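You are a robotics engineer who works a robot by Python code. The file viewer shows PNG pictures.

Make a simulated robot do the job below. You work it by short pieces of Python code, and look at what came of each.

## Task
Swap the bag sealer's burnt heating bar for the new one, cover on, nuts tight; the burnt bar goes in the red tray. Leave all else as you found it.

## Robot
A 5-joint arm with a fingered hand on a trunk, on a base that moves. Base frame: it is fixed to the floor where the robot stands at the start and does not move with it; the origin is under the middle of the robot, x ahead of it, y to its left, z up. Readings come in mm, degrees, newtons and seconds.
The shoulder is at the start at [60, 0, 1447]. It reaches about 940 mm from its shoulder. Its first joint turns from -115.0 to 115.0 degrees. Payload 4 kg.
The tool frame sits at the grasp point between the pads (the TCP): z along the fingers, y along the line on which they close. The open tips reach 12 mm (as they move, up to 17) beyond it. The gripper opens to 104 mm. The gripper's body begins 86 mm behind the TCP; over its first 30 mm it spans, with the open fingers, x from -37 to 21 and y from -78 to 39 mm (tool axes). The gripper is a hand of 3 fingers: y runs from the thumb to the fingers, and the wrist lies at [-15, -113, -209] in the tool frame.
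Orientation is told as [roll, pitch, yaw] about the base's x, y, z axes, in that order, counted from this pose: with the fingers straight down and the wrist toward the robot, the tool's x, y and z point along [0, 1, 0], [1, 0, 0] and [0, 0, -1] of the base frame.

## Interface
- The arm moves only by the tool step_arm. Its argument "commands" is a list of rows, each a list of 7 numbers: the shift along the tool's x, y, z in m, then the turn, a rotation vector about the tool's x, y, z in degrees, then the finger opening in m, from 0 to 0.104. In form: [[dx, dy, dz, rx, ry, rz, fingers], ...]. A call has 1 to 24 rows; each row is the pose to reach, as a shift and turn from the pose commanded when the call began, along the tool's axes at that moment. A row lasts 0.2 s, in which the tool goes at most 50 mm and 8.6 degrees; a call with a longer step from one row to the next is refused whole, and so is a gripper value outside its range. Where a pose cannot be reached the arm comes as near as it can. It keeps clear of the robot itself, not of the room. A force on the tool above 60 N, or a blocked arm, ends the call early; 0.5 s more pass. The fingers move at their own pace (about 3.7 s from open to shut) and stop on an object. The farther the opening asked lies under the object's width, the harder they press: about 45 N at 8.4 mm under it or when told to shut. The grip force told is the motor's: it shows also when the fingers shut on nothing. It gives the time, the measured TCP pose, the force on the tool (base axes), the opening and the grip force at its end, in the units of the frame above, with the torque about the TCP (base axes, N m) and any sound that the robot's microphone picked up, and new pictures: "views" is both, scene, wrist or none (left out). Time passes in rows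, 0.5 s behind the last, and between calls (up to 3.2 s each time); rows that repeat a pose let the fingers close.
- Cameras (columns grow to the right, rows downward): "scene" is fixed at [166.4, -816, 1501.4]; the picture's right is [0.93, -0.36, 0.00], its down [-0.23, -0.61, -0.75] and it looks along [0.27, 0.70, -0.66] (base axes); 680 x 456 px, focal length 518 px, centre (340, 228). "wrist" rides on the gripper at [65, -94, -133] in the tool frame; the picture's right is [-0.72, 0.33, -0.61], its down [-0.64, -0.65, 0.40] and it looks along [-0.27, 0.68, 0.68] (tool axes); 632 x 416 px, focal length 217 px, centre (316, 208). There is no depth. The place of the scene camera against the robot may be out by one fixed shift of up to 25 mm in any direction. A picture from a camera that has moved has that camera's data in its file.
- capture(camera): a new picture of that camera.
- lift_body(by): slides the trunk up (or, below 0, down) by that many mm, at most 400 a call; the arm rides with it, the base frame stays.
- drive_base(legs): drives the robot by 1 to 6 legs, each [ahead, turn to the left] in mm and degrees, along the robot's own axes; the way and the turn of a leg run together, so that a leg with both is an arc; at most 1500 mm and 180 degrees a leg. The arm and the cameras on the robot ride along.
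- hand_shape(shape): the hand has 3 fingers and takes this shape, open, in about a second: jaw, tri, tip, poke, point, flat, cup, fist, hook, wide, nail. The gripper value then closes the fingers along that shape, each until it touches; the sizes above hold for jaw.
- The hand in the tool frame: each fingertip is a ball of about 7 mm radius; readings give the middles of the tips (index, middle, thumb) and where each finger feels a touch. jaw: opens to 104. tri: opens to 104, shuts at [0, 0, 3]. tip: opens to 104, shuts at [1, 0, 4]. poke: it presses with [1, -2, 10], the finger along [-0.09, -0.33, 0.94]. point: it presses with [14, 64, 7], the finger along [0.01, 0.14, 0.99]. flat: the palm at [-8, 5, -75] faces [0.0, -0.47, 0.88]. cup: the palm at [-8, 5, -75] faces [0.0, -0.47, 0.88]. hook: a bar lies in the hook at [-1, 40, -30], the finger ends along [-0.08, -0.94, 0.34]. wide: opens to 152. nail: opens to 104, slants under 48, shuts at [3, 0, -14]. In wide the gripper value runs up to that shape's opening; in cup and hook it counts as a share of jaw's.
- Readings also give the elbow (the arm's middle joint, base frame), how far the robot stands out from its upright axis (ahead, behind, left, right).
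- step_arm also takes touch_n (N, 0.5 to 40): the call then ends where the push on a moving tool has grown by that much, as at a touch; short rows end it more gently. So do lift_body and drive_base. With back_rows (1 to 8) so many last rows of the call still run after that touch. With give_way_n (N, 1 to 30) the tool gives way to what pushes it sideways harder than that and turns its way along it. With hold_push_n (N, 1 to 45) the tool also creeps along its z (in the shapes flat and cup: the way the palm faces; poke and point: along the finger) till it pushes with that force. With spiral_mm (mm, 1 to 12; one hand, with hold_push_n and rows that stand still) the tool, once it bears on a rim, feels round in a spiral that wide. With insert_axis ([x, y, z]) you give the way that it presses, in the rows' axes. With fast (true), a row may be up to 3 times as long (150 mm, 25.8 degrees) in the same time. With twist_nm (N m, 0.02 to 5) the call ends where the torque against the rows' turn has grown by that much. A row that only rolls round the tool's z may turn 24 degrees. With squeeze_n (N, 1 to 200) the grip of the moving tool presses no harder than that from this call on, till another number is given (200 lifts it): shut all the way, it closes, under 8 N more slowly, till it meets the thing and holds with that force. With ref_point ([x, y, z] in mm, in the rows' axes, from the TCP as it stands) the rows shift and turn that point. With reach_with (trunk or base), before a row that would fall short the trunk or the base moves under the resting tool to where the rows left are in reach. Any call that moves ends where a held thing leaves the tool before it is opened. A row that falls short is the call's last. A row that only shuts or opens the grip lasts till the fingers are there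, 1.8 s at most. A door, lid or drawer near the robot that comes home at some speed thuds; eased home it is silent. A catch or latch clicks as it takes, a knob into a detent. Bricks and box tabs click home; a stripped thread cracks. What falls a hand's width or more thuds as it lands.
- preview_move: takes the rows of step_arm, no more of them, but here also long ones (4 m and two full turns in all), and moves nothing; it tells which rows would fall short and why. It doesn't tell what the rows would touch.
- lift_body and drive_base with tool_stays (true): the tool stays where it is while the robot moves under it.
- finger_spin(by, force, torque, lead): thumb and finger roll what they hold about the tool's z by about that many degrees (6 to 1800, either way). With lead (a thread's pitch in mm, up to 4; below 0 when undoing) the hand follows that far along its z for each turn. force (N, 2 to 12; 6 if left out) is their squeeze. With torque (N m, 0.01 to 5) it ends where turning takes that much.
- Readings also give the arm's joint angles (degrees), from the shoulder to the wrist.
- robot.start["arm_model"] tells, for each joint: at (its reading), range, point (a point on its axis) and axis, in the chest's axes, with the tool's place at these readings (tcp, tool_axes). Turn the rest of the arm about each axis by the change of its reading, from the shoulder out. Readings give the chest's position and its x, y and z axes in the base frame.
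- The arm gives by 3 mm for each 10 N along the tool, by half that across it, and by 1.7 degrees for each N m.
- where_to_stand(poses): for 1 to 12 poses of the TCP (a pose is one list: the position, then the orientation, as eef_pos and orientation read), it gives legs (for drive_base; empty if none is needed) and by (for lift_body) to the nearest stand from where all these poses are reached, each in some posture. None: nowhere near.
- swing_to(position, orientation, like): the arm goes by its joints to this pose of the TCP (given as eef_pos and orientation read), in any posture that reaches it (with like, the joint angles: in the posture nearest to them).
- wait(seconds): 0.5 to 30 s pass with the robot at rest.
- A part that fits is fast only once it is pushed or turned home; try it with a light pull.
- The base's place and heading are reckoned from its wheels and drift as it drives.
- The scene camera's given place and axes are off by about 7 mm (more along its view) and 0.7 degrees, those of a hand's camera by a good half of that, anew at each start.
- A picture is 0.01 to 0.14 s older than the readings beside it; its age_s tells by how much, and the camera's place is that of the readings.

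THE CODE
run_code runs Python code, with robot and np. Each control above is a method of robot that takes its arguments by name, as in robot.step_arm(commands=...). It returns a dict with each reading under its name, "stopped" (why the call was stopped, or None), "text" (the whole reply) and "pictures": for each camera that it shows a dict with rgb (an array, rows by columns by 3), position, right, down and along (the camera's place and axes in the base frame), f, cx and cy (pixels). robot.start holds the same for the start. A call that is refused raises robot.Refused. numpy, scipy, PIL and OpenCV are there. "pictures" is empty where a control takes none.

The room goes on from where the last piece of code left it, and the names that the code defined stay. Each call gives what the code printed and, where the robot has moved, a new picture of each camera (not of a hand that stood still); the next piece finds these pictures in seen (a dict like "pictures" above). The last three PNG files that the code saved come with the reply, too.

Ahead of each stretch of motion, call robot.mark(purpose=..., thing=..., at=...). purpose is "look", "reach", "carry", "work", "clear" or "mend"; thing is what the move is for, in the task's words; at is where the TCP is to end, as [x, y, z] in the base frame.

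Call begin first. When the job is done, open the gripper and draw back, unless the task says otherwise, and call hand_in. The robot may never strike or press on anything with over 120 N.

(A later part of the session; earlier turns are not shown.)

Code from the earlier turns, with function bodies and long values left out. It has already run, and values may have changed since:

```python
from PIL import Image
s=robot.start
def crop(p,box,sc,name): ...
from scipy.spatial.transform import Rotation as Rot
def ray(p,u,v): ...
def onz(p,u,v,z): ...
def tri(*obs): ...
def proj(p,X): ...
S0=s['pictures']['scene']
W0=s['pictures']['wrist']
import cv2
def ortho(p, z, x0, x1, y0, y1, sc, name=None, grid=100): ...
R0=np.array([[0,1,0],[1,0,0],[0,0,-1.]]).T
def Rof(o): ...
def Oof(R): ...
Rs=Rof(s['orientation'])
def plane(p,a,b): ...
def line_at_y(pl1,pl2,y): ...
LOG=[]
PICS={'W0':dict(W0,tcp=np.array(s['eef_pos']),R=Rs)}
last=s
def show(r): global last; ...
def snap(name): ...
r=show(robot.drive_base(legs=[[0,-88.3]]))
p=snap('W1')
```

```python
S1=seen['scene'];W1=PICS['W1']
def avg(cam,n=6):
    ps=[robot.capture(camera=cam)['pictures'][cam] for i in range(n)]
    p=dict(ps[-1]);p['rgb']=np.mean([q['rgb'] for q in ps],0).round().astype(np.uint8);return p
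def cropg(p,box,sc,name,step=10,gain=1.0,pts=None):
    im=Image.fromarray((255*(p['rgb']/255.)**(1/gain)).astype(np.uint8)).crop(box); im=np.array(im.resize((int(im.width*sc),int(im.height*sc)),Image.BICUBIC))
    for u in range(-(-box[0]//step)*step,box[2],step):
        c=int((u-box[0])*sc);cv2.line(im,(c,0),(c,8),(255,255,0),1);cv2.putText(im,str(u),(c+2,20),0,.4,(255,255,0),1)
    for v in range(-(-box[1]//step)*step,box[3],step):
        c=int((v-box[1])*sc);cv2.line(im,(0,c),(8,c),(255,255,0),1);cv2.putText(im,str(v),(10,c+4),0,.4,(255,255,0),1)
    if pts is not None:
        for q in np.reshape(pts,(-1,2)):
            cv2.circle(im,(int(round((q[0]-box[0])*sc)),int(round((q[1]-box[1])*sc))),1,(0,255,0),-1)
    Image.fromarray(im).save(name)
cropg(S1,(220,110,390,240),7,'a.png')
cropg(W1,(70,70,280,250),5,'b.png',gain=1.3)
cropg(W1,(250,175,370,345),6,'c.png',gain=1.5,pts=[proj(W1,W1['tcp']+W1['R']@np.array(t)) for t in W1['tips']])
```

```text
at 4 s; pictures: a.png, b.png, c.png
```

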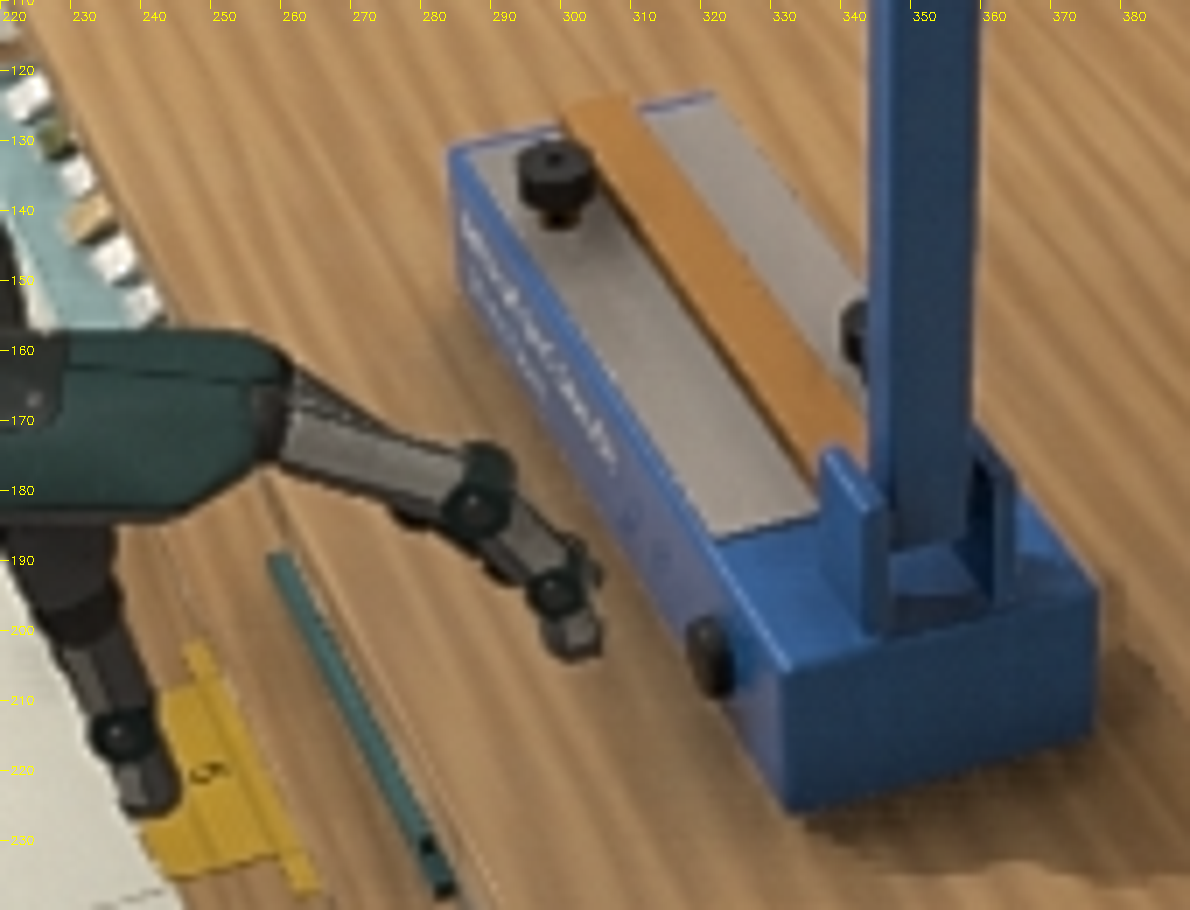

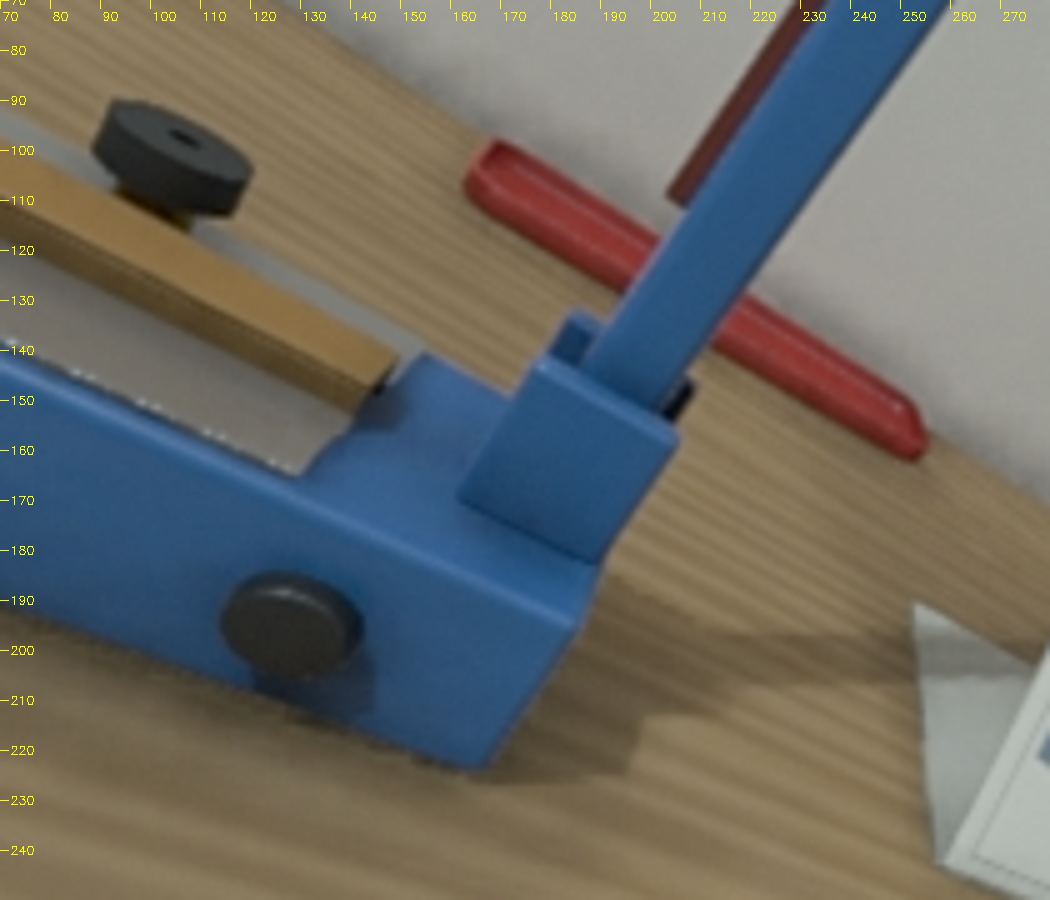

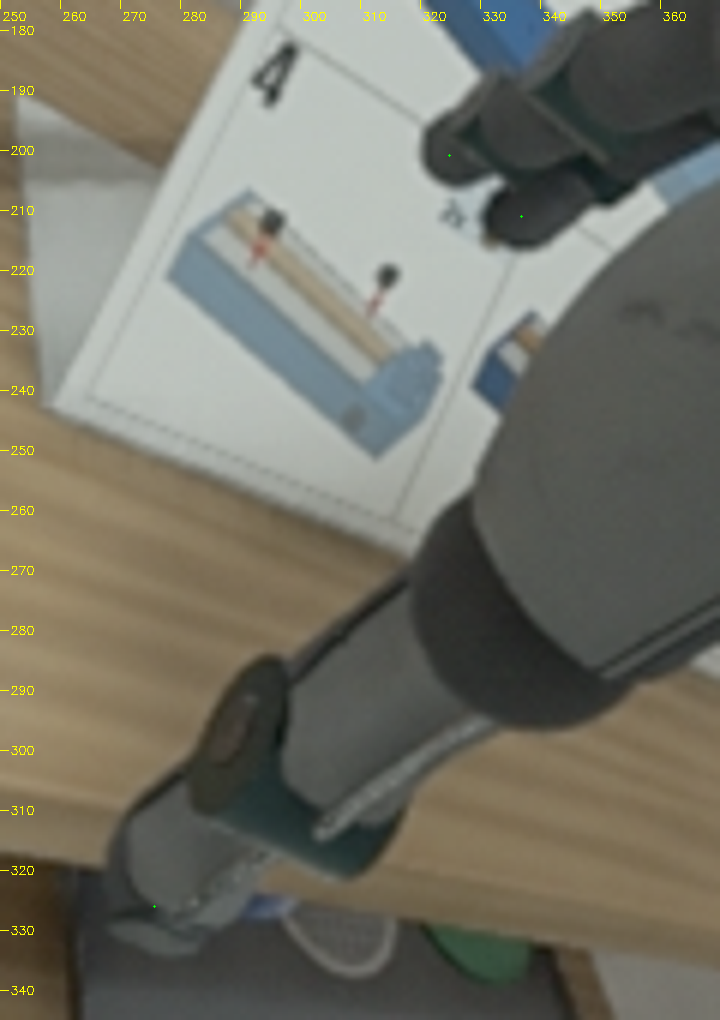

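```python
from scipy.optimize import least_squares
def camR(p): return np.stack([p['right'],p['down'],p['along']],1)
for k,p in PICS.items(): print(k,p['R'].T@(p['position']-p['tcp']),np.round(p['R'].T@camR(p),3).tolist())
def adj(p,v):
    C=camR(p);C2=C@Rot.from_rotvec(np.radians(v[3:6])).as_matrix()
    return dict(p,position=p['position']+C@v[:3],right=C2[:,0],down=C2[:,1],along=C2[:,2])
OBS={'nut1':{'S':(299.3,132.9),'W0':(437.3,380.3)},
'topL':{'S':(284.2,131.2),'W0':(391.3,340)},
'botL':{'S':(285.5,151),'W0':(367.7,356)},
'topR':{'S':(332.2,205.7),'W1':(184.8,195.2)},
'botR':{'S':(333,226.3),'W1':(166.2,224.4)},
'covR':{'S':(322.3,186.8),'W1':(129.6,165.2)},
'ear':{'S':(337.6,174.5),'W1':(178.4,142.8)},
'knob':{'S':(320.5,204),'W1':(127.4,196.4)},
'bdBL':{'S':(381,268),'W1':(258.3,242.5)},
'bdTL':{'S':(470.7,126),'W1':(328.3,107.8)},
'tabL':{'S':(183,33.5),'W0':(263,140.3)},
'nut2':{'S':(345.8,155.4),'W1':(106.6,97.6)}}
KNOWN=[('S',PICS['W0']['tcp']+PICS['W0']['R']@np.array(s['fingertips'][2]),(155.1,140.3)),('S',PICS['W0']['tcp']+PICS['W0']['R']@np.array(s['fingertips'][1]),(168.4,93.7)),
('S',W1['tcp']+W1['R']@np.array(s['fingertips'][2]),(241.5,222.7)),('S',W1['tcp']+W1['R']@np.array(s['fingertips'][1]),(302,200.5))]
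for t,q in zip(s['fingertips'],[(325.8,200.2),(336.7,210.5),(278,324)]):
    for k in('W0','W1'): KNOWN.append((k,PICS[k]['tcp']+PICS[k]['R']@np.array(t),q))
def BA():
    global VS,VW,PT
    names=list(OBS)
    def cams(x): return {'S':adj(S0,x[:6]),**{k:adj(p,x[6:12]) for k,p in PICS.items()}}
    c=cams(np.zeros(12));x0=np.concatenate([np.zeros(12)]+[tri(*[(c[k],*q) for k,q in OBS[n].items()])[0] for n in names])
    def f(x):
        c=cams(x);r=[x[:3]/18,x[3:6]/.6,x[6:9]/3,x[9:12]/.35]
        for i,n in enumerate(names):
            for k,q in OBS[n].items(): r.append((proj(c[k],x[12+3*i:15+3*i])-q)/.8)
        for k,X,q in KNOWN: r.append((proj(c[k],X)-q)/1.2)
        return np.concatenate(r)
    o=least_squares(f,x0);VS=o.x[:6];VW=o.x[6:12];PT={n:o.x[12+3*i:15+3*i] for i,n in enumerate(names)}
    print('rms',np.sqrt(np.mean(o.fun**2)),VS,VW,adj(S0,VS)['position'])
    c=cams(o.x)
    for n in names: print(n,PT[n],[round(float(np.linalg.norm(proj(c[k],PT[n])-q)),1) for k,q in OBS[n].items()])
BA()
Sc=adj(S0,VS);w1=adj(W1,VW);zt=PT['botR'][2]
print('red tray',[onz(w1,*q,zt+20) for q in [(163,105),(169,98),(253,150.5),(256,160)]],onz(Sc,575,204,zt+20))
print('red tray floor',[onz(w1,*q,zt) for q in [(165,112),(251,162)]])
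print('table corner',onz(w1,448,345,zt),'board BR',onz(w1,382,290,zt),'foot',onz(w1,253,190.5,zt),onz(Sc,640,427,zt))
ortho(Sc,zt+12,650,950,-680,-400,3.5,'a.png',grid=50)
ortho(w1,zt+10,250,1050,-1000,300,1,'b.png');
```

```text
W0 [  64.7  -95.9 -131.9] [[-0.72, -0.64, -0.268], [0.325, -0.652, 0.685], [-0.613, 0.406, 0.677]]
W1 [  63.7  -94.2 -131.4] [[-0.72, -0.641, -0.266], [0.326, -0.651, 0.686], [-0.613, 0.407, 0.677]]
rms 0.514765899276924 [-10.9   1.2  14.8   0.6  -0.8   0.3] [-0.5  0.6 -1.6  0.2  0.1  0. ] [ 159.9 -802.4 1490.7]
nut1 [429.  213.8 884. ] [0.4, 0.2]
topL [409.6 280.6 857.6] [0.1, 0.0]
botL [408.7 280.9 803.8] [0.6, 0.4]
topR [418.2 -39.5 861.3] [0.3, 0.2]
botR [418.5 -40.7 809.3] [0.4, 0.3]
covR [417.8  19.7 866.3] [0.2, 0.1]
ear [442.7  -5.2 906.6] [0.1, 0.1]
knob [408.6   7.  834.6] [0.2, 0.1]
bdBL [ 463.  -182.6  807.1] [1.0, 0.9]
bdTL [ 612.8 -175.8 1066.7] [1.0, 1.1]
tabL [ 276.  1184.4  807. ] [0.2, 0.3]
nut2 [492.1  79.1 888.7] [0.3, 0.2]
red tray [array([761.5,  73.6, 829.3]), array([834.1,  81.4, 829.3]), array([ 875.1, -161.2,  829.3]), array([ 806.6, -170.9,  829.3])] [ 898.4 -177.7  829.3]
red tray floor [array([785.7,  68. , 809.3]), array([ 824.8, -166.8,  809.3])]
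table corner [ 370.3 -872.5  809.3] board BR [ 492.1 -606.6  809.3] foot [ 646.8 -172.1  809.3] [ 669.  -600.2  809.3]
at 4 s; pictures: a.png, b.png
```

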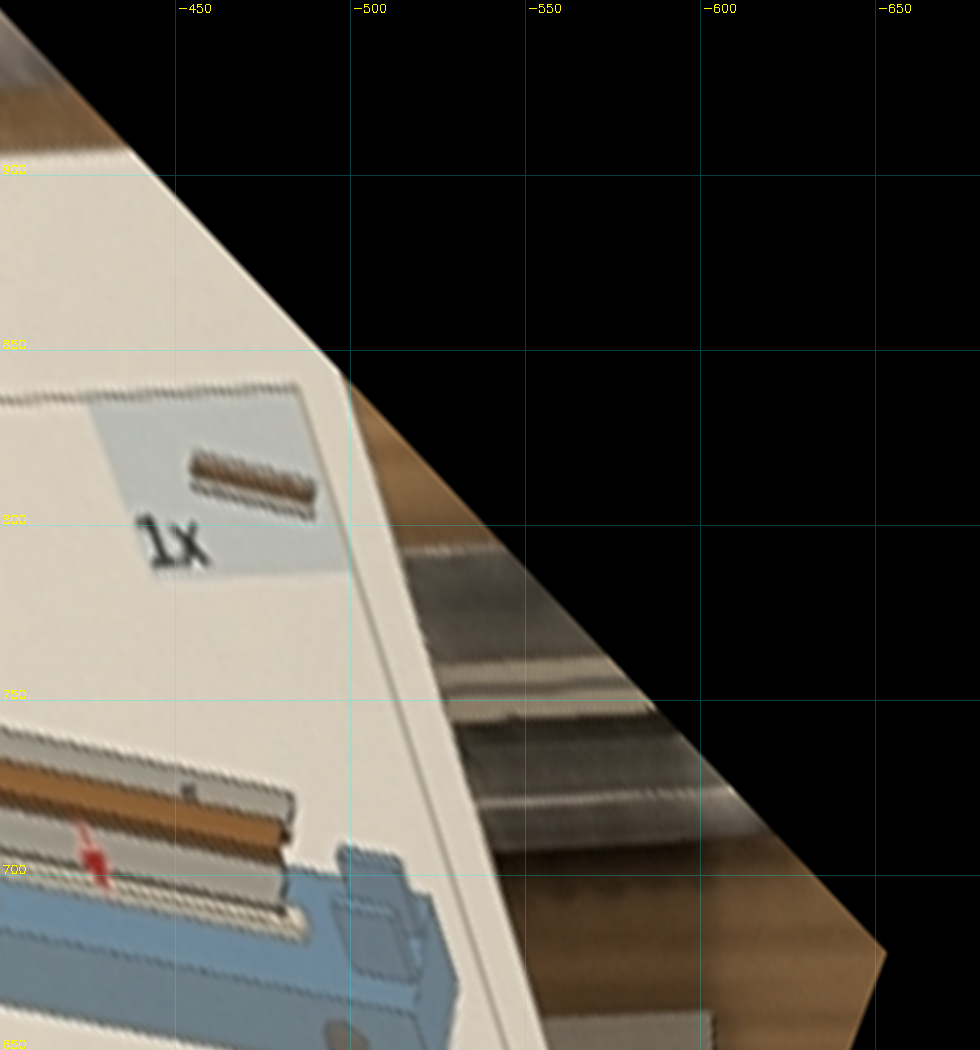

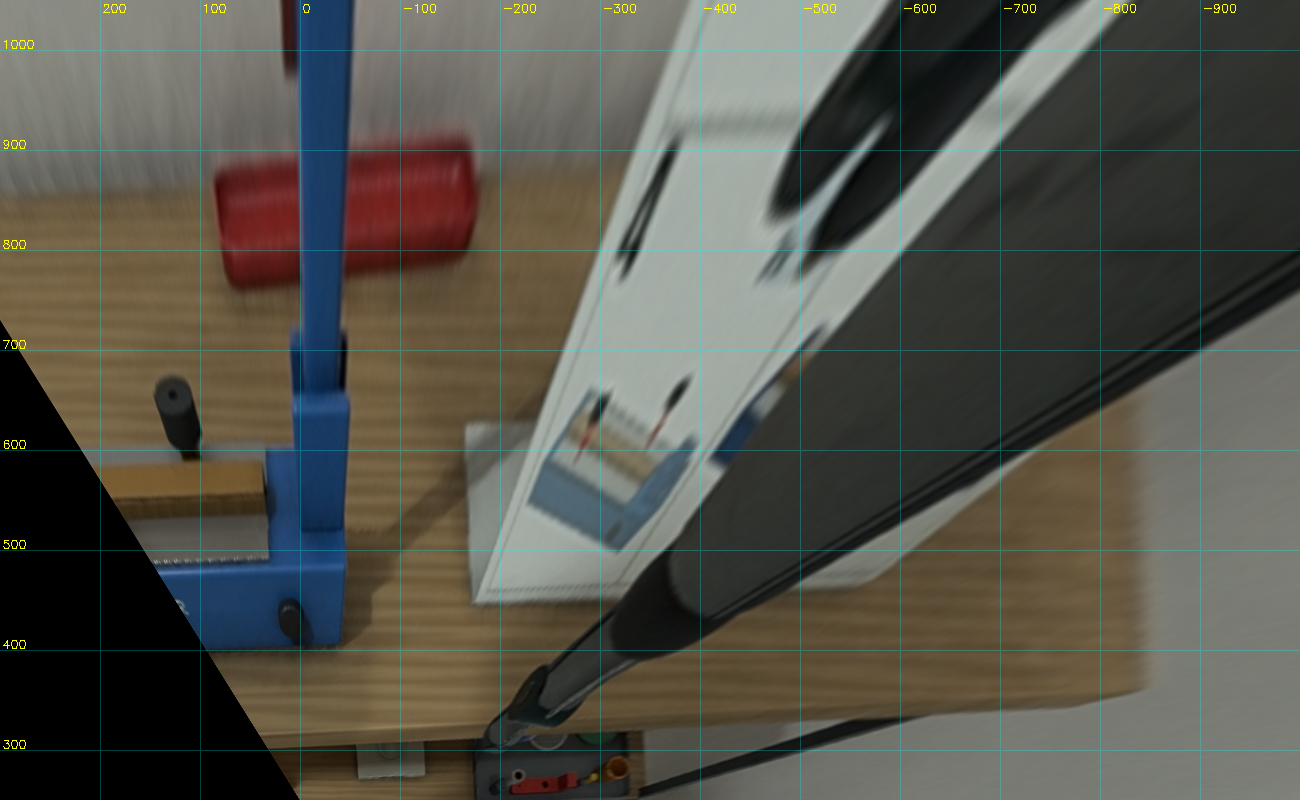

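```python
robot.mark(purpose='reach',thing='first cover nut',at=[429,214,882])
r=show(robot.drive_base(legs=[[-181,0]]))
r=show(robot.hand_shape(shape='tip'))
p=snap('W2');crop(p,(0,0,632,416),2,'a.png')
AM=s['arm_model']
def fk(q,r=None):
    r=r or last
    T=np.eye(4);pts=[]
    for i in range(7):
        a=np.array(AM['axis'][i],float);pt=np.array(AM['point'][i]);pts.append(T[:3,:3]@pt+T[:3,3])
        if np.linalg.norm(a)<.5: continue
        Rr=Rot.from_rotvec(a/np.linalg.norm(a)*np.radians(q[i]-AM['at'][i])).as_matrix()
        M=np.eye(4);M[:3,:3]=Rr;M[:3,3]=pt-Rr@pt;T=T@M
    C=np.array(r['chest axes']).T;c=np.array(r['chest position'])
    Rt=C@T[:3,:3]@np.array(AM['tool_axes']).T;u,_,v=np.linalg.svd(Rt)
    return c+C@(T[:3,:3]@np.array(AM['tcp'])+T[:3,3]),u@v,[c+C@x for x in pts]
a=fk(last['joint angles']);print(a[0],Oof(a[1]),a[2]);print(last['chest axes'])
```

```text
{'stopped': None, 'time': 5.8, 'eef_pos': [272.8, 54.3, 954.9], 'orientation': [3.3, -28.5, -19.8], 'contact_force': [0.1, 0.7, 0.1], 'torque': [-0.01, -0.03, -0.02], 'opening': 103.8, 'grasp_force': 0.0, 'fingertips': [[6.0, 57.4, 3.1], [-11.1, 59.5, 4.2], [0.6, -58.5, 1.4]], 'joint angles': [-71.2, 101.0, 0.0, 127.9, 0.0, -114.4, 3.4], 'robot x, y, heading': [-4.9, 179.0, -88.0], 'chest position': [-5.4, 179.5, 1447.2]}
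{'stopped': None, 'time': 6.7, 'eef_pos': [272.8, 53.2, 955.0], 'orientation': [3.5, -28.4, -19.8], 'contact_force': [0.7, 0.0, 0.1], 'torque': [0.03, 0.01, -0.02], 'opening': 103.2, 'grasp_force': 0.1, 'fingertips': [[1.1, 57.8, 3.4], [-8.5, -4.1, -44.0], [0.6, -58.5, 1.4]], 'joint angles': [-71.2, 101.0, 0.0, 127.9, 0.0, -114.4, 3.4], 'robot x, y, heading': [-4.9, 178.8, -88.0], 'chest position': [-5.5, 180.0, 1446.9]}
[272.6  55.  955.4] [  3.5 -28.4 -19.8] [array([  -3.6,  120. , 1347. ]), array([  -3.6,  120. , 1447. ]), array([  92.1,   91.3, 1427.6]), array([ 308.6,   26.2, 1345.6]), array([ 250.2,   43.8, 1242.8]), array([  76.3,   96. , 1084.2]), array([ 137.3,   77.7, 1055.2])]
[[0.0364, -0.9993, 0.0001], [0.9993, 0.0364, -0.0002], [0.0002, 0.0001, 1.0]]
at 7 s; pictures: scene, wrist, a.png
```

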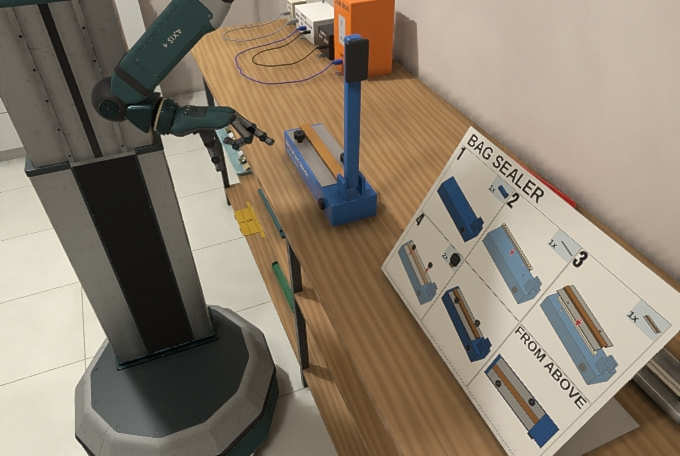

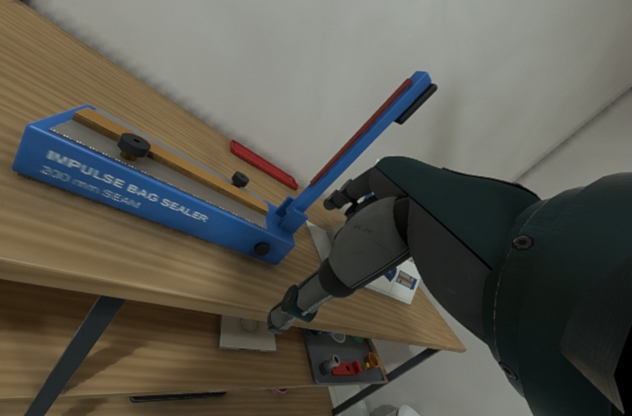

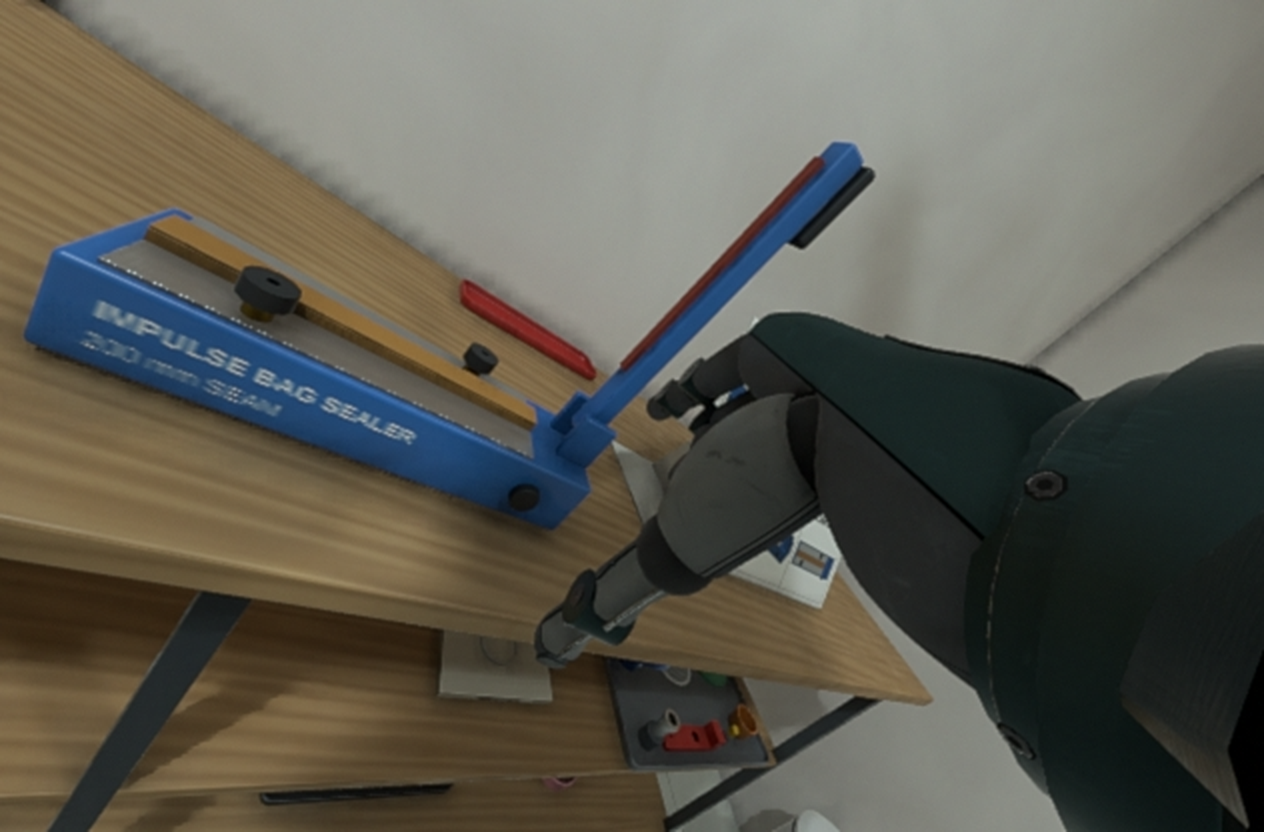

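```python
from scipy.interpolate import PchipInterpolator
TA=np.array(AM['tool_axes']);WT=TA@(np.array(AM['point'][5])-AM['tcp']);AT=TA@np.array(AM['axis'][6]);AT/=np.linalg.norm(AT)
def shoulder(r=None):
    r=r or last; return np.array(r['chest position'])+np.array(r['chest axes']).T@np.array([60,0,0])
def Rarm(p,pitch=0,roll=0,sh=None):
    sh=SH if sh is None else sh
    Rp=Rot.from_euler('y',pitch,degrees=True).as_matrix()@R0@Rot.from_rotvec(AT*np.radians(roll)).as_matrix()
    d=np.array(p[:2])-sh[:2];psi=np.arctan2(d[1],d[0])+np.arcsin((Rp@WT)[1]/np.linalg.norm(d))
    return Rot.from_euler('z',psi).as_matrix()@Rp
def meas(r=None):
    r=r or last;a=fk(r['joint angles'],r)
    return (a[0]+np.array(r['eef_pos']))/2,Rot.from_matrix([a[1],Rof(r['orientation'])]).mean().as_matrix()
def pr_now():
    q=last['joint angles'];p,R=meas();a=R@AT
    return np.degrees(np.arcsin(-a[2]))-np.degrees(np.arcsin(AT[2])),q[6]
SH=shoulder();CMD=meas();PR=pr_now();print(WT,np.round(AT,3).tolist(),SH,PR,Oof(Rarm(CMD[0],*PR)))
def rows_for(poses,ops,base=None):
    p0,Rc=base or CMD
    return [[*map(float,Rc.T@(np.array(p)-p0)/1000),*map(float,np.degrees(Rot.from_matrix(Rc.T@R).as_rotvec())),float(o)/1000] for (p,R),o in zip(poses,ops)]
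def path(wps,step=35,ang=6,ease=True):
    W=np.array([[*CMD[0],*PR]]+[list(w)+[0]*(5-len(w)) for w in wps],float)
    d=np.maximum(np.linalg.norm(np.diff(W[:,:3],axis=0),axis=1),1e-3+3*np.abs(np.diff(W[:,3:],axis=0)).max(1));t=np.r_[0,np.cumsum(d)]
    f=PchipInterpolator(t,W);tt=np.linspace(0,t[-1],300);Q=f(tt);Rs_=[Rarm(q[:3],q[3],q[4]) for q in Q]
    c=np.r_[0,np.cumsum([max(np.linalg.norm(Q[i+1,:3]-Q[i,:3])/step,np.degrees(Rot.from_matrix(Rs_[i].T@Rs_[i+1]).magnitude())/ang,1e-9) for i in range(299)])]
    n=int(np.ceil(c[-1]-1e-6));w=np.ones(max(n,1))
    if ease and n>=2: w=np.r_[.5,np.ones(n-1),.5]
    Q=f(np.interp(np.cumsum(w)/w.sum()*c[-1],c,tt))
    return [(q[:3],Rarm(q[:3],q[3],q[4])) for q in Q],tuple(W[-1,3:])
def go(wps,op,step=35,ang=6,hold=0,ease=True,dry=False,**kw):
    global CMD,PR
    poses,pr=path(wps,step,ang,ease);poses+=[poses[-1]]*hold
    ops=op(len(poses)) if callable(op) else [op]*len(poses)
    rows=rows_for(poses,ops)
    if dry: print(len(rows),robot.preview_move(commands=rows)['text']);return
    r=show(robot.step_arm(commands=rows,**kw))
    if r['stopped'] or 'hold_push_n' in kw or 'give_way_n' in kw: CMD=meas();PR=pr_now()
    else: CMD=poses[-1];PR=pr
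    print('   rows',len(rows),'meas',meas()[0],'aim',poses[-1][0],Oof(poses[-1][1]))
    return r
go([[370,170,950,-10,1],[429,214,920]],46,dry=True)
r=go([[370,170,950,-10,1],[429,214,920]],46)
p=snap('W3');crop(p,(0,0,632,416),2,'a.png')
```

```text
[ -15.1 -113.4 -209.1] [0.0, 0.602, 0.799] [  -3.3  120.  1446.9] (np.float64(-28.49342306033288), 3.4) [  3.5 -28.4 -20. ]
9 every row is in reach
fingertips at the last pose, as now bent (base frame): [[486.0, 225.0, 917.0], [428.0, 204.0, 965.0], [371.0, 203.0, 918.0]]
{'stopped': None, 'time': 9.0, 'eef_pos': [429.7, 212.6, 918.3], 'orientation': [0.1, -0.1, 10.2], 'contact_force': [0.2, -0.3, 0.0], 'torque': [0.01, 0.01, -0.01], 'opening': 45.8, 'grasp_force': 0.1, 'fingertips': [[-0.6, 30.1, 3.7], [-9.1, -3.4, -47.2], [0.0, -30.2, 2.5]], 'joint angles': [-98.3, 77.4, 0.0, 110.3, 0.0, -44.6, 0.1], 'robot x, y, heading': [-4.9, 178.8, -88.0], 'chest position': [-5.4, 179.9, 1447.0]}
    {"joints allow a turn about the tool's z of": [0.0, 0.0]}
   rows 9 meas [429.1 213.6 918.6] aim [429. 214. 920.] [ 0.   0.  10.3]
at 9 s; pictures: scene, wrist, a.png
```

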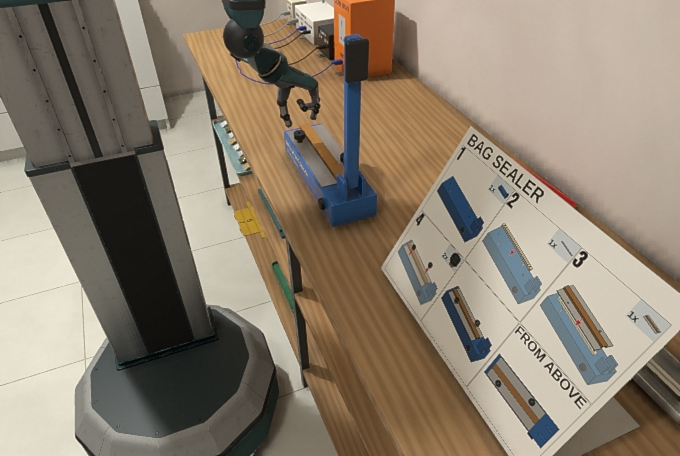

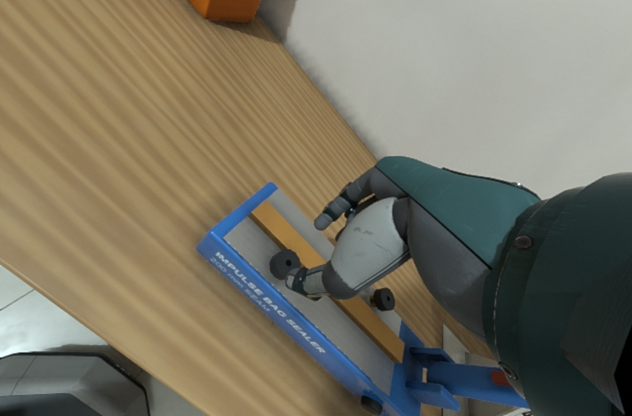

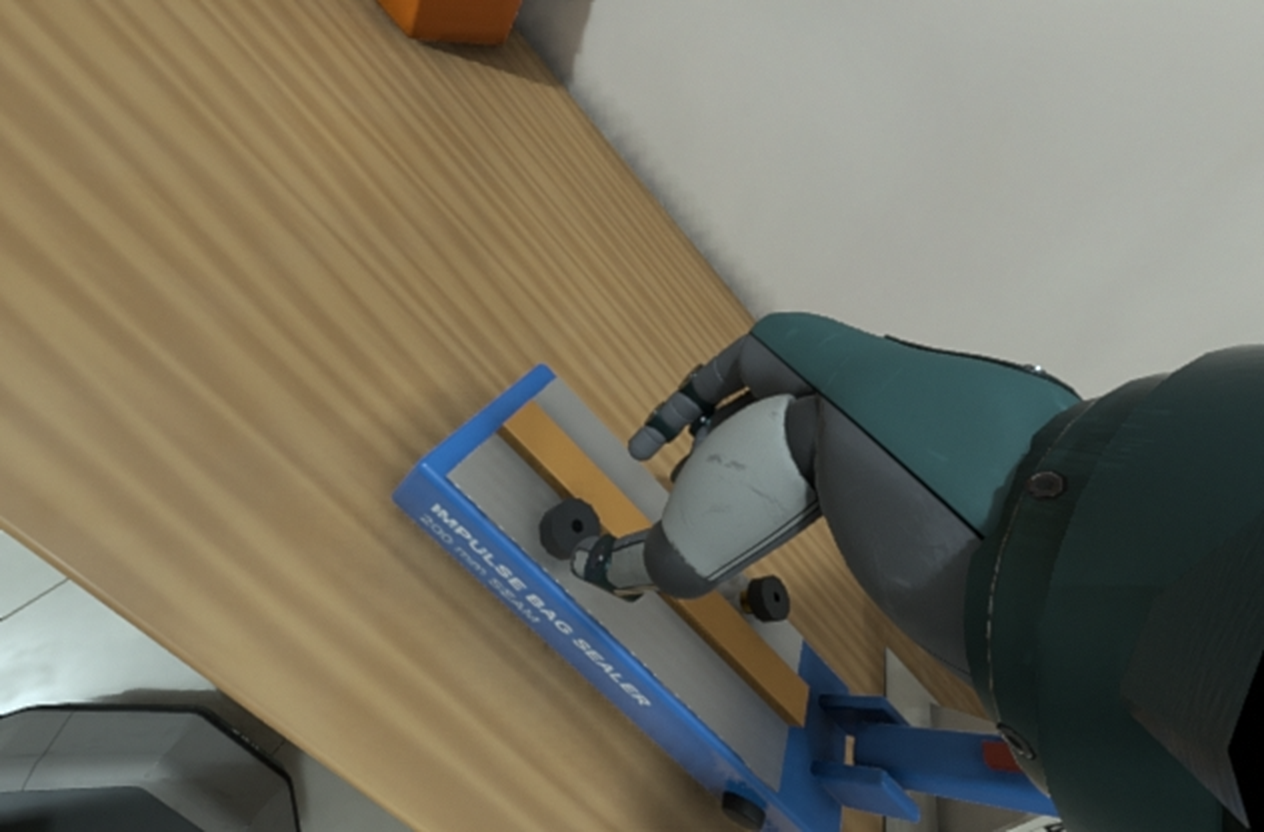

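```python
W2=PICS['W2'];W3=PICS['W3'];S3=avg('scene');W3['rgb']=avg('wrist')['rgb']
cropg(W3,(190,175,440,416),5,'a.png',gain=1.4)
cropg(W2,(5,95,305,275),4.5,'b.png',gain=1.4)
cropg(S3,(265,85,345,165),12,'c.png',gain=1.3)
print(robot.capture(camera='wrist').keys())
```

```text
dict_keys(['stopped', 'text', 'taken', 'pictures'])
at 9 s; pictures: a.png, b.png, c.png
```

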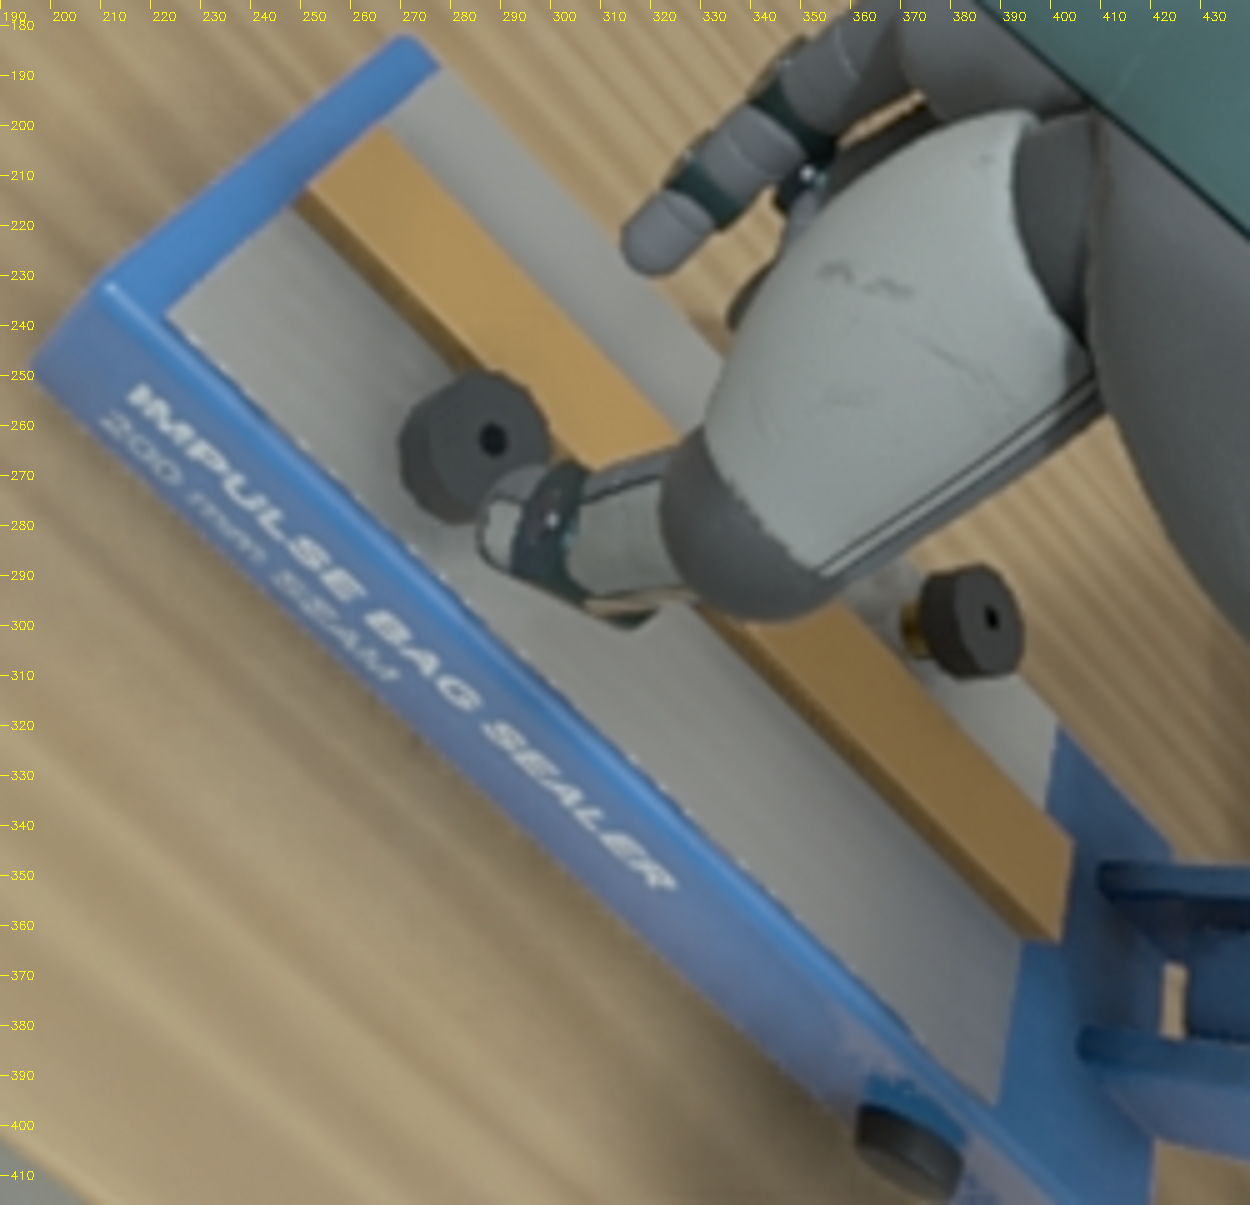

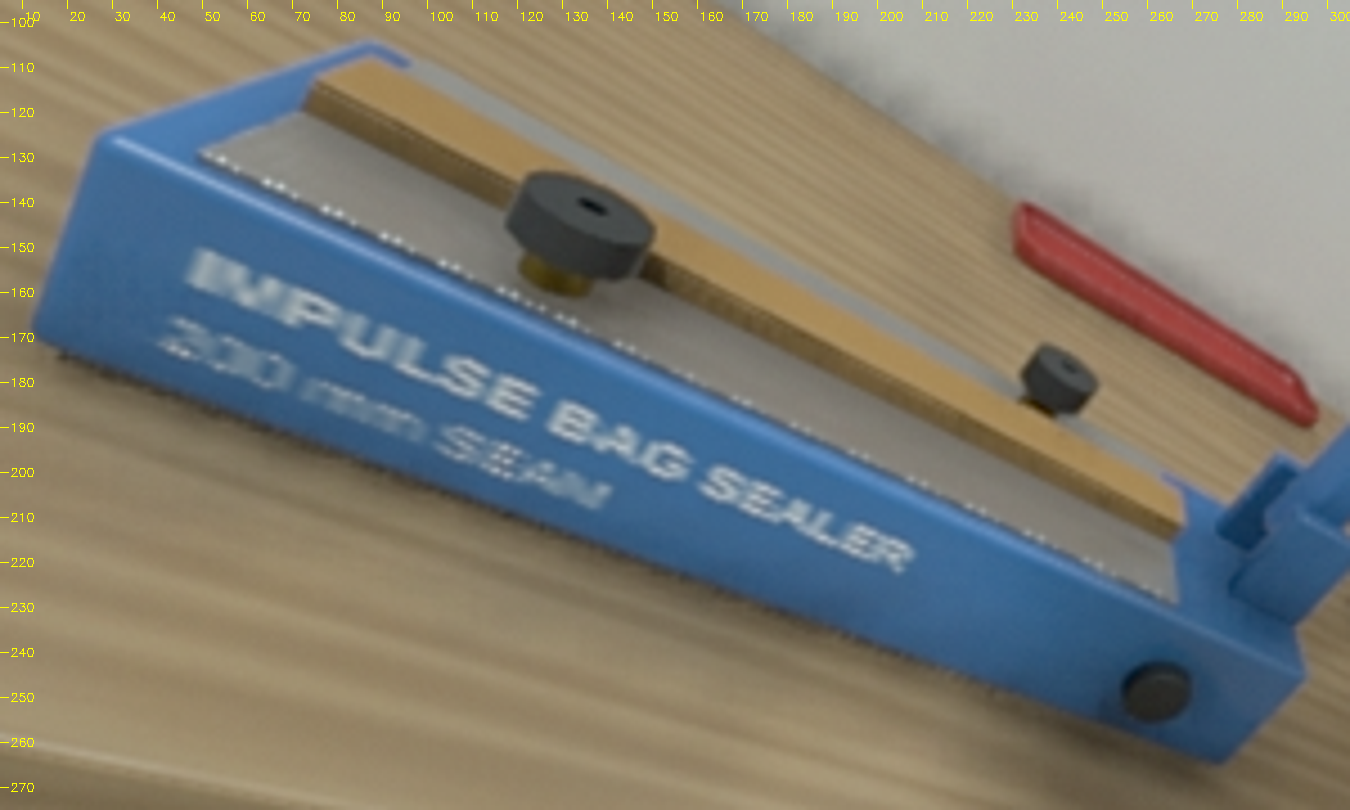

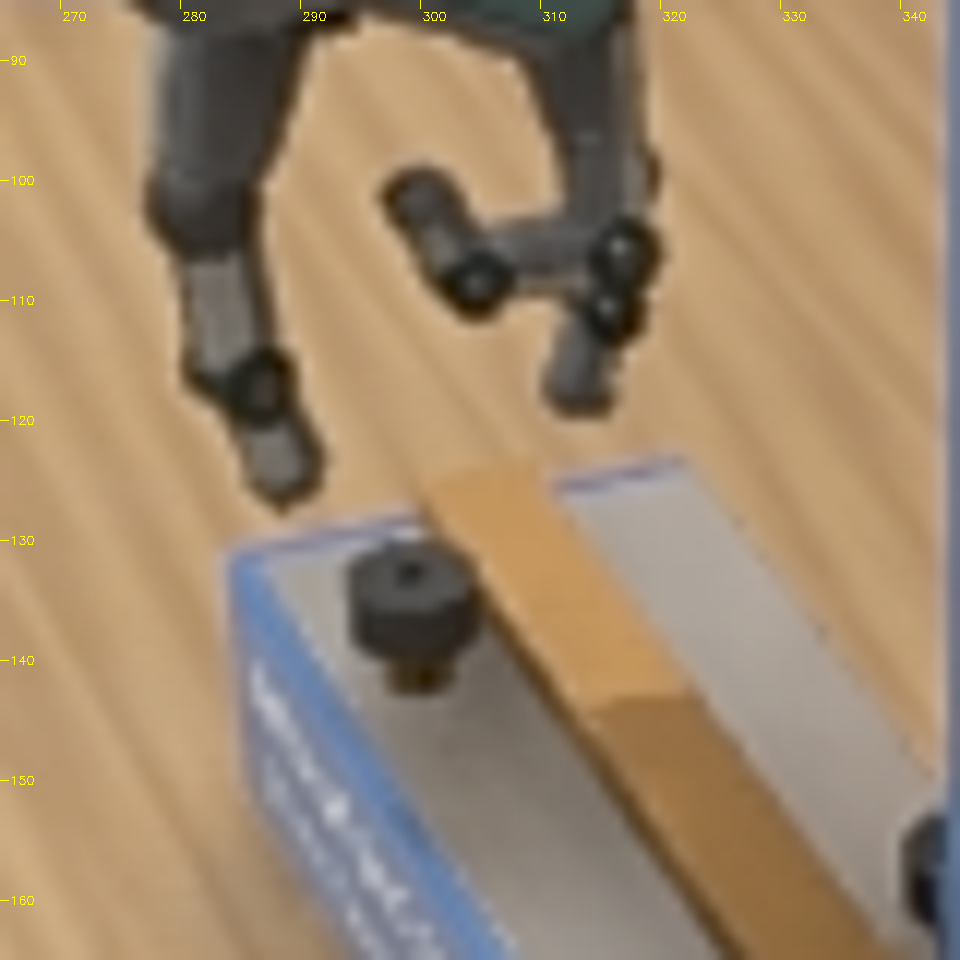

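```python
MP=np.array([65,-94,-133.]);MR=Rot.from_matrix([p['R'].T@camR(p) for p in PICS.values()]).mean().as_matrix()
for k,p in PICS.items(): print(k,p['R'].T@(p['position']-p['tcp']))
STAND=2
def setpose(p,r,stand):
    a=meas(r);p['R']=Rot.from_matrix([a[1],a[1],camR(p)@MR.T]).mean().as_matrix();p['tcp']=(2*a[0]+p['position']-p['R']@MP)/3;p['stand']=stand;p['tips']=r['fingertips']
for k,r_,st in [('W0',s,0),('W1',LOG[0],1),('W2',LOG[2],2),('W3',LOG[3],2)]: setpose(PICS[k],r_,st)
def snap(name):
    p=avg('wrist',4);setpose(p,last,STAND);p['scene']=avg('scene',4);PICS[name]=p;return p
def add(k,**kw):
    for n,q in kw.items(): OBS.setdefault(n,{})[k]=q
add('W3',nut1=(288.6,263),nut2=(388.3,298.6),topL=(210,232.3),botL=(195.5,248.5),covL=(222.8,238),covLb=(278.6,187.8),covR=(389.4,396.2),covRb=(401.6,320),ridL=(251.4,212),ridLb=(266,200),ridR=(402,363.6),ridRb=(404.8,343.6),knob=(370,408.5))
add('W2',nut1=(136.5,140.8),nut2=(243.2,176.7),topL=(27,125),botL=(11,169.5),covL=(49,128.5),covLb=(96.5,108.6),covR=(266.5,228.8),covRb=(263,200),ridL=(75,112.8),ridLb=(87,107.3),ridR=(268.3,212),ridRb=(267.4,204.6),topR=(295.5,245),botR=(276.5,265.3),knob=(262,249.3))
add('S',nut1=(299.2,132.7),covL=(286.8,131.9),covLb=(322,124.2),ridL=(300.2,125.7),ridLb=(309.2,123.5))
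del OBS['nut2']['S']
# fingertip sightings: (picture whose pose counts, camera, finger, pixel)
TIPS=[('W0','S',2,(155.1,140.3)),('W0','S',1,(168.4,93.7)),('W1','S',2,(241.5,222.7)),('W1','S',1,(302,200.5)),('W1','W',0,(325.8,200.2)),('W1','W',1,(336.7,210.5)),('W1','W',2,(278,324)),
('W3','S',2,(288.7,123.7)),('W3','S',0,(313.2,117)),('W3','S',1,(299.7,101.8)),('W3','W',0,(321,223.3)),('W2','W',0,(329.3,204.3))]
LEVEL=[['nut1','nut2'],['covL','covLb','covR','covRb'],['ridL','ridLb','ridR','ridRb'],['topL','topR'],['botL','botR']]
def wcam(p,vw=None,d=np.zeros(6),st=np.zeros(3)):
    vw=VW if vw is None else vw
    Z=Rot.from_euler('z',st[2],degrees=True).as_matrix();c=np.array([450,150,0.])
    R=Z@Rot.from_rotvec(np.radians(d[3:])).as_matrix()@p['R'];t=Z@(p['tcp']+d[:3]-c)+c+[st[0],st[1],0]
    C=R@MR;return adj(dict(p,position=t+R@MP,right=C[:,0],down=C[:,1],along=C[:,2],tcp=t,R=R),vw)
def BA(verbose=True):
    global VS,VW,PT,CAM,STO
    names=[n for n in OBS if len(OBS[n])>1];ks=sorted(({k for n in names for k in OBS[n]}|{t[0] for t in TIPS})-{'S'});sts=sorted({PICS[k]['stand'] for k in ks}-{STAND})
    n1=12+6*len(ks);n2=n1+3*len(sts)
    def cams(x):
        so={q:x[n1+3*i:n1+3*i+3] for i,q in enumerate(sts)};so[STAND]=np.zeros(3)
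        return {'S':adj(S0,x[:6]),**{k:wcam(PICS[k],x[6:12],x[12+6*i:18+6*i],so[PICS[k]['stand']]) for i,k in enumerate(ks)}}
    x0=np.zeros(n2);x0[:6]=VS;x0[6:12]=VW;c=cams(x0);x0=np.concatenate([x0]+[tri(*[(c[k],*q) for k,q in OBS[n].items()])[0] for n in names])
    pri=np.r_[[18]*3,[.6]*3,[3]*3,[.35]*3,([.5]*3+[.08]*3)*len(ks),[5,5,.4]*len(sts)]
    def f(x):
        c=cams(x);r=[x[:n2]/pri];P={n:x[n2+3*i:n2+3*i+3] for i,n in enumerate(names)}
        for n in names:
            sg=1.2 if n[:3] in('top','bot','bdB','bdT','tab','kno','ear') else .5
            for k,q in OBS[n].items(): r.append((proj(c[k],P[n])-q)/sg)
        for k,cm,i,q in TIPS: r.append((proj(c['S' if cm=='S' else k],c[k]['tcp']+c[k]['R']@np.array(PICS[k]['tips'][i]))-q)/(.6 if cm=='S' else (2 if i==2 else .9)))
        for L in LEVEL:
            z=np.array([P[n][2] for n in L if n in P]);r.append((z-z.mean())/.4)
        return np.concatenate(r)
    o=least_squares(f,x0,loss='soft_l1');VS=o.x[:6];VW=o.x[6:12];PT={n:o.x[n2+3*i:n2+3*i+3] for i,n in enumerate(names)};CAM=cams(o.x);STO=dict(zip(sts,o.x[n1:n2].reshape(-1,3)))
    print('rms',np.sqrt(np.mean(o.fun**2)),VS,np.round(VW,2).tolist(),STO)
    if verbose:
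        for n in names: print(n,PT[n],[round(float(np.linalg.norm(proj(CAM[k],PT[n])-q)),1) for k,q in OBS[n].items()])
        print([(k,cm,i,proj(CAM['S' if cm=='S' else k],CAM[k]['tcp']+CAM[k]['R']@np.array(PICS[k]['tips'][i]))-q) for k,cm,i,q in TIPS])
BA();print(CAM['W3']['tcp'])
def circ(c,r,n=24): a=np.linspace(0,2*np.pi,n,endpoint=False);return np.array(c)+np.stack([r*np.cos(a),r*np.sin(a),0*a],1)
n1=PT['nut1'];Q=np.r_[circ(n1,12),circ(n1-[0,0,11],12),circ([*n1[:2],PT['covL'][2]],6,12)]
cropg(W2,(105,125,165,170),14,'a.png',gain=1.6,pts=proj(CAM['W2'],Q))
cropg(W3,(255,240,315,295),14,'b.png',gain=1.6,pts=proj(CAM['W3'],Q))
```

```text
W0 [  64.7  -95.9 -131.9]
W1 [  63.7  -94.2 -131.4]
W2 [  64.5  -93.3 -133.2]
W3 [  65.4  -92.5 -132.7]
rms 0.6021552959799952 [-3.5  2.9 18.9  0.6 -1.4  0.2] [-0.45, 2.52, -8.11, 0.2, -0.2, -0.15] {0: array([-1.2,  2.5,  0.5]), 1: array([-0.7, -1. , -0.1])}
nut1 [423.6 211.3 885.7] [0.2, 0.2, 0.1, 0.2]
topL [403.5 278.6 858.3] [0.1, 0.7, 0.2, 0.5]
botL [403.5 279.1 804.7] [0.9, 0.6, 0.3, 0.3]
topR [415.9 -36.8 858.3] [0.2, 0.2, 0.4]
botR [416.  -37.7 804.8] [0.3, 0.2, 0.2]
covR [416.8  24.1 861.9] [0.5, 0.1, 0.2, 0.2]
ear [440.8  -1.8 903.9] [0.2, 0.1]
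knob [406.6  11.2 829.8] [0.2, 0.3, 0.8, 0.6]
bdBL [ 460.2 -181.3  804.6] [0.3, 0.3]
bdTL [ 610.5 -174.6 1065.4] [0.4, 0.4]
tabL [ 264.1 1202.2  801.7] [0.4, 0.6]
nut2 [490.4  84.4 885.7] [0.1, 0.2, 1.1]
covL [407.  267.3 861.9] [0.3, 0.4, 0.1]
covLb [497.2 272.1 861.6] [1.0, 1.0, 0.2]
covRb [506.7  26.3 861.6] [0.3, 1.2]
ridL [441.3 268.4 871.2] [0.6, 0.3, 0.2]
ridLb [464.3 269.4 871.5] [0.3, 0.5, 0.1]
ridR [451.   24.9 871.4] [0.1, 0.2]
ridRb [474.5  25.3 871.4] [0.0, 0.1]
[('W0', 'S', 2, array([-0.2, -0.4])), ('W0', 'S', 1, array([0.1, 0.1])), ('W1', 'S', 2, array([ 0.5, -0.3])), ('W1', 'S', 1, array([-0.4,  0.3])), ('W1', 'W', 0, array([-0.3,  0.4])), ('W1', 'W', 1, array([0.3, 0. ])), ('W1', 'W', 2, array([ 1.3, -7.1])), ('W3', 'S', 2, array([-0., -0.])), ('W3', 'S', 0, array([-0.4,  0.3])), ('W3', 'S', 1, array([0.1, 0.1])), ('W3', 'W', 0, array([0.3, 0.4])), ('W2', 'W', 0, array([-0.5, -0.7]))]
[429.8 213.  918.5]
at 9 s; pictures: a.png, b.png
```

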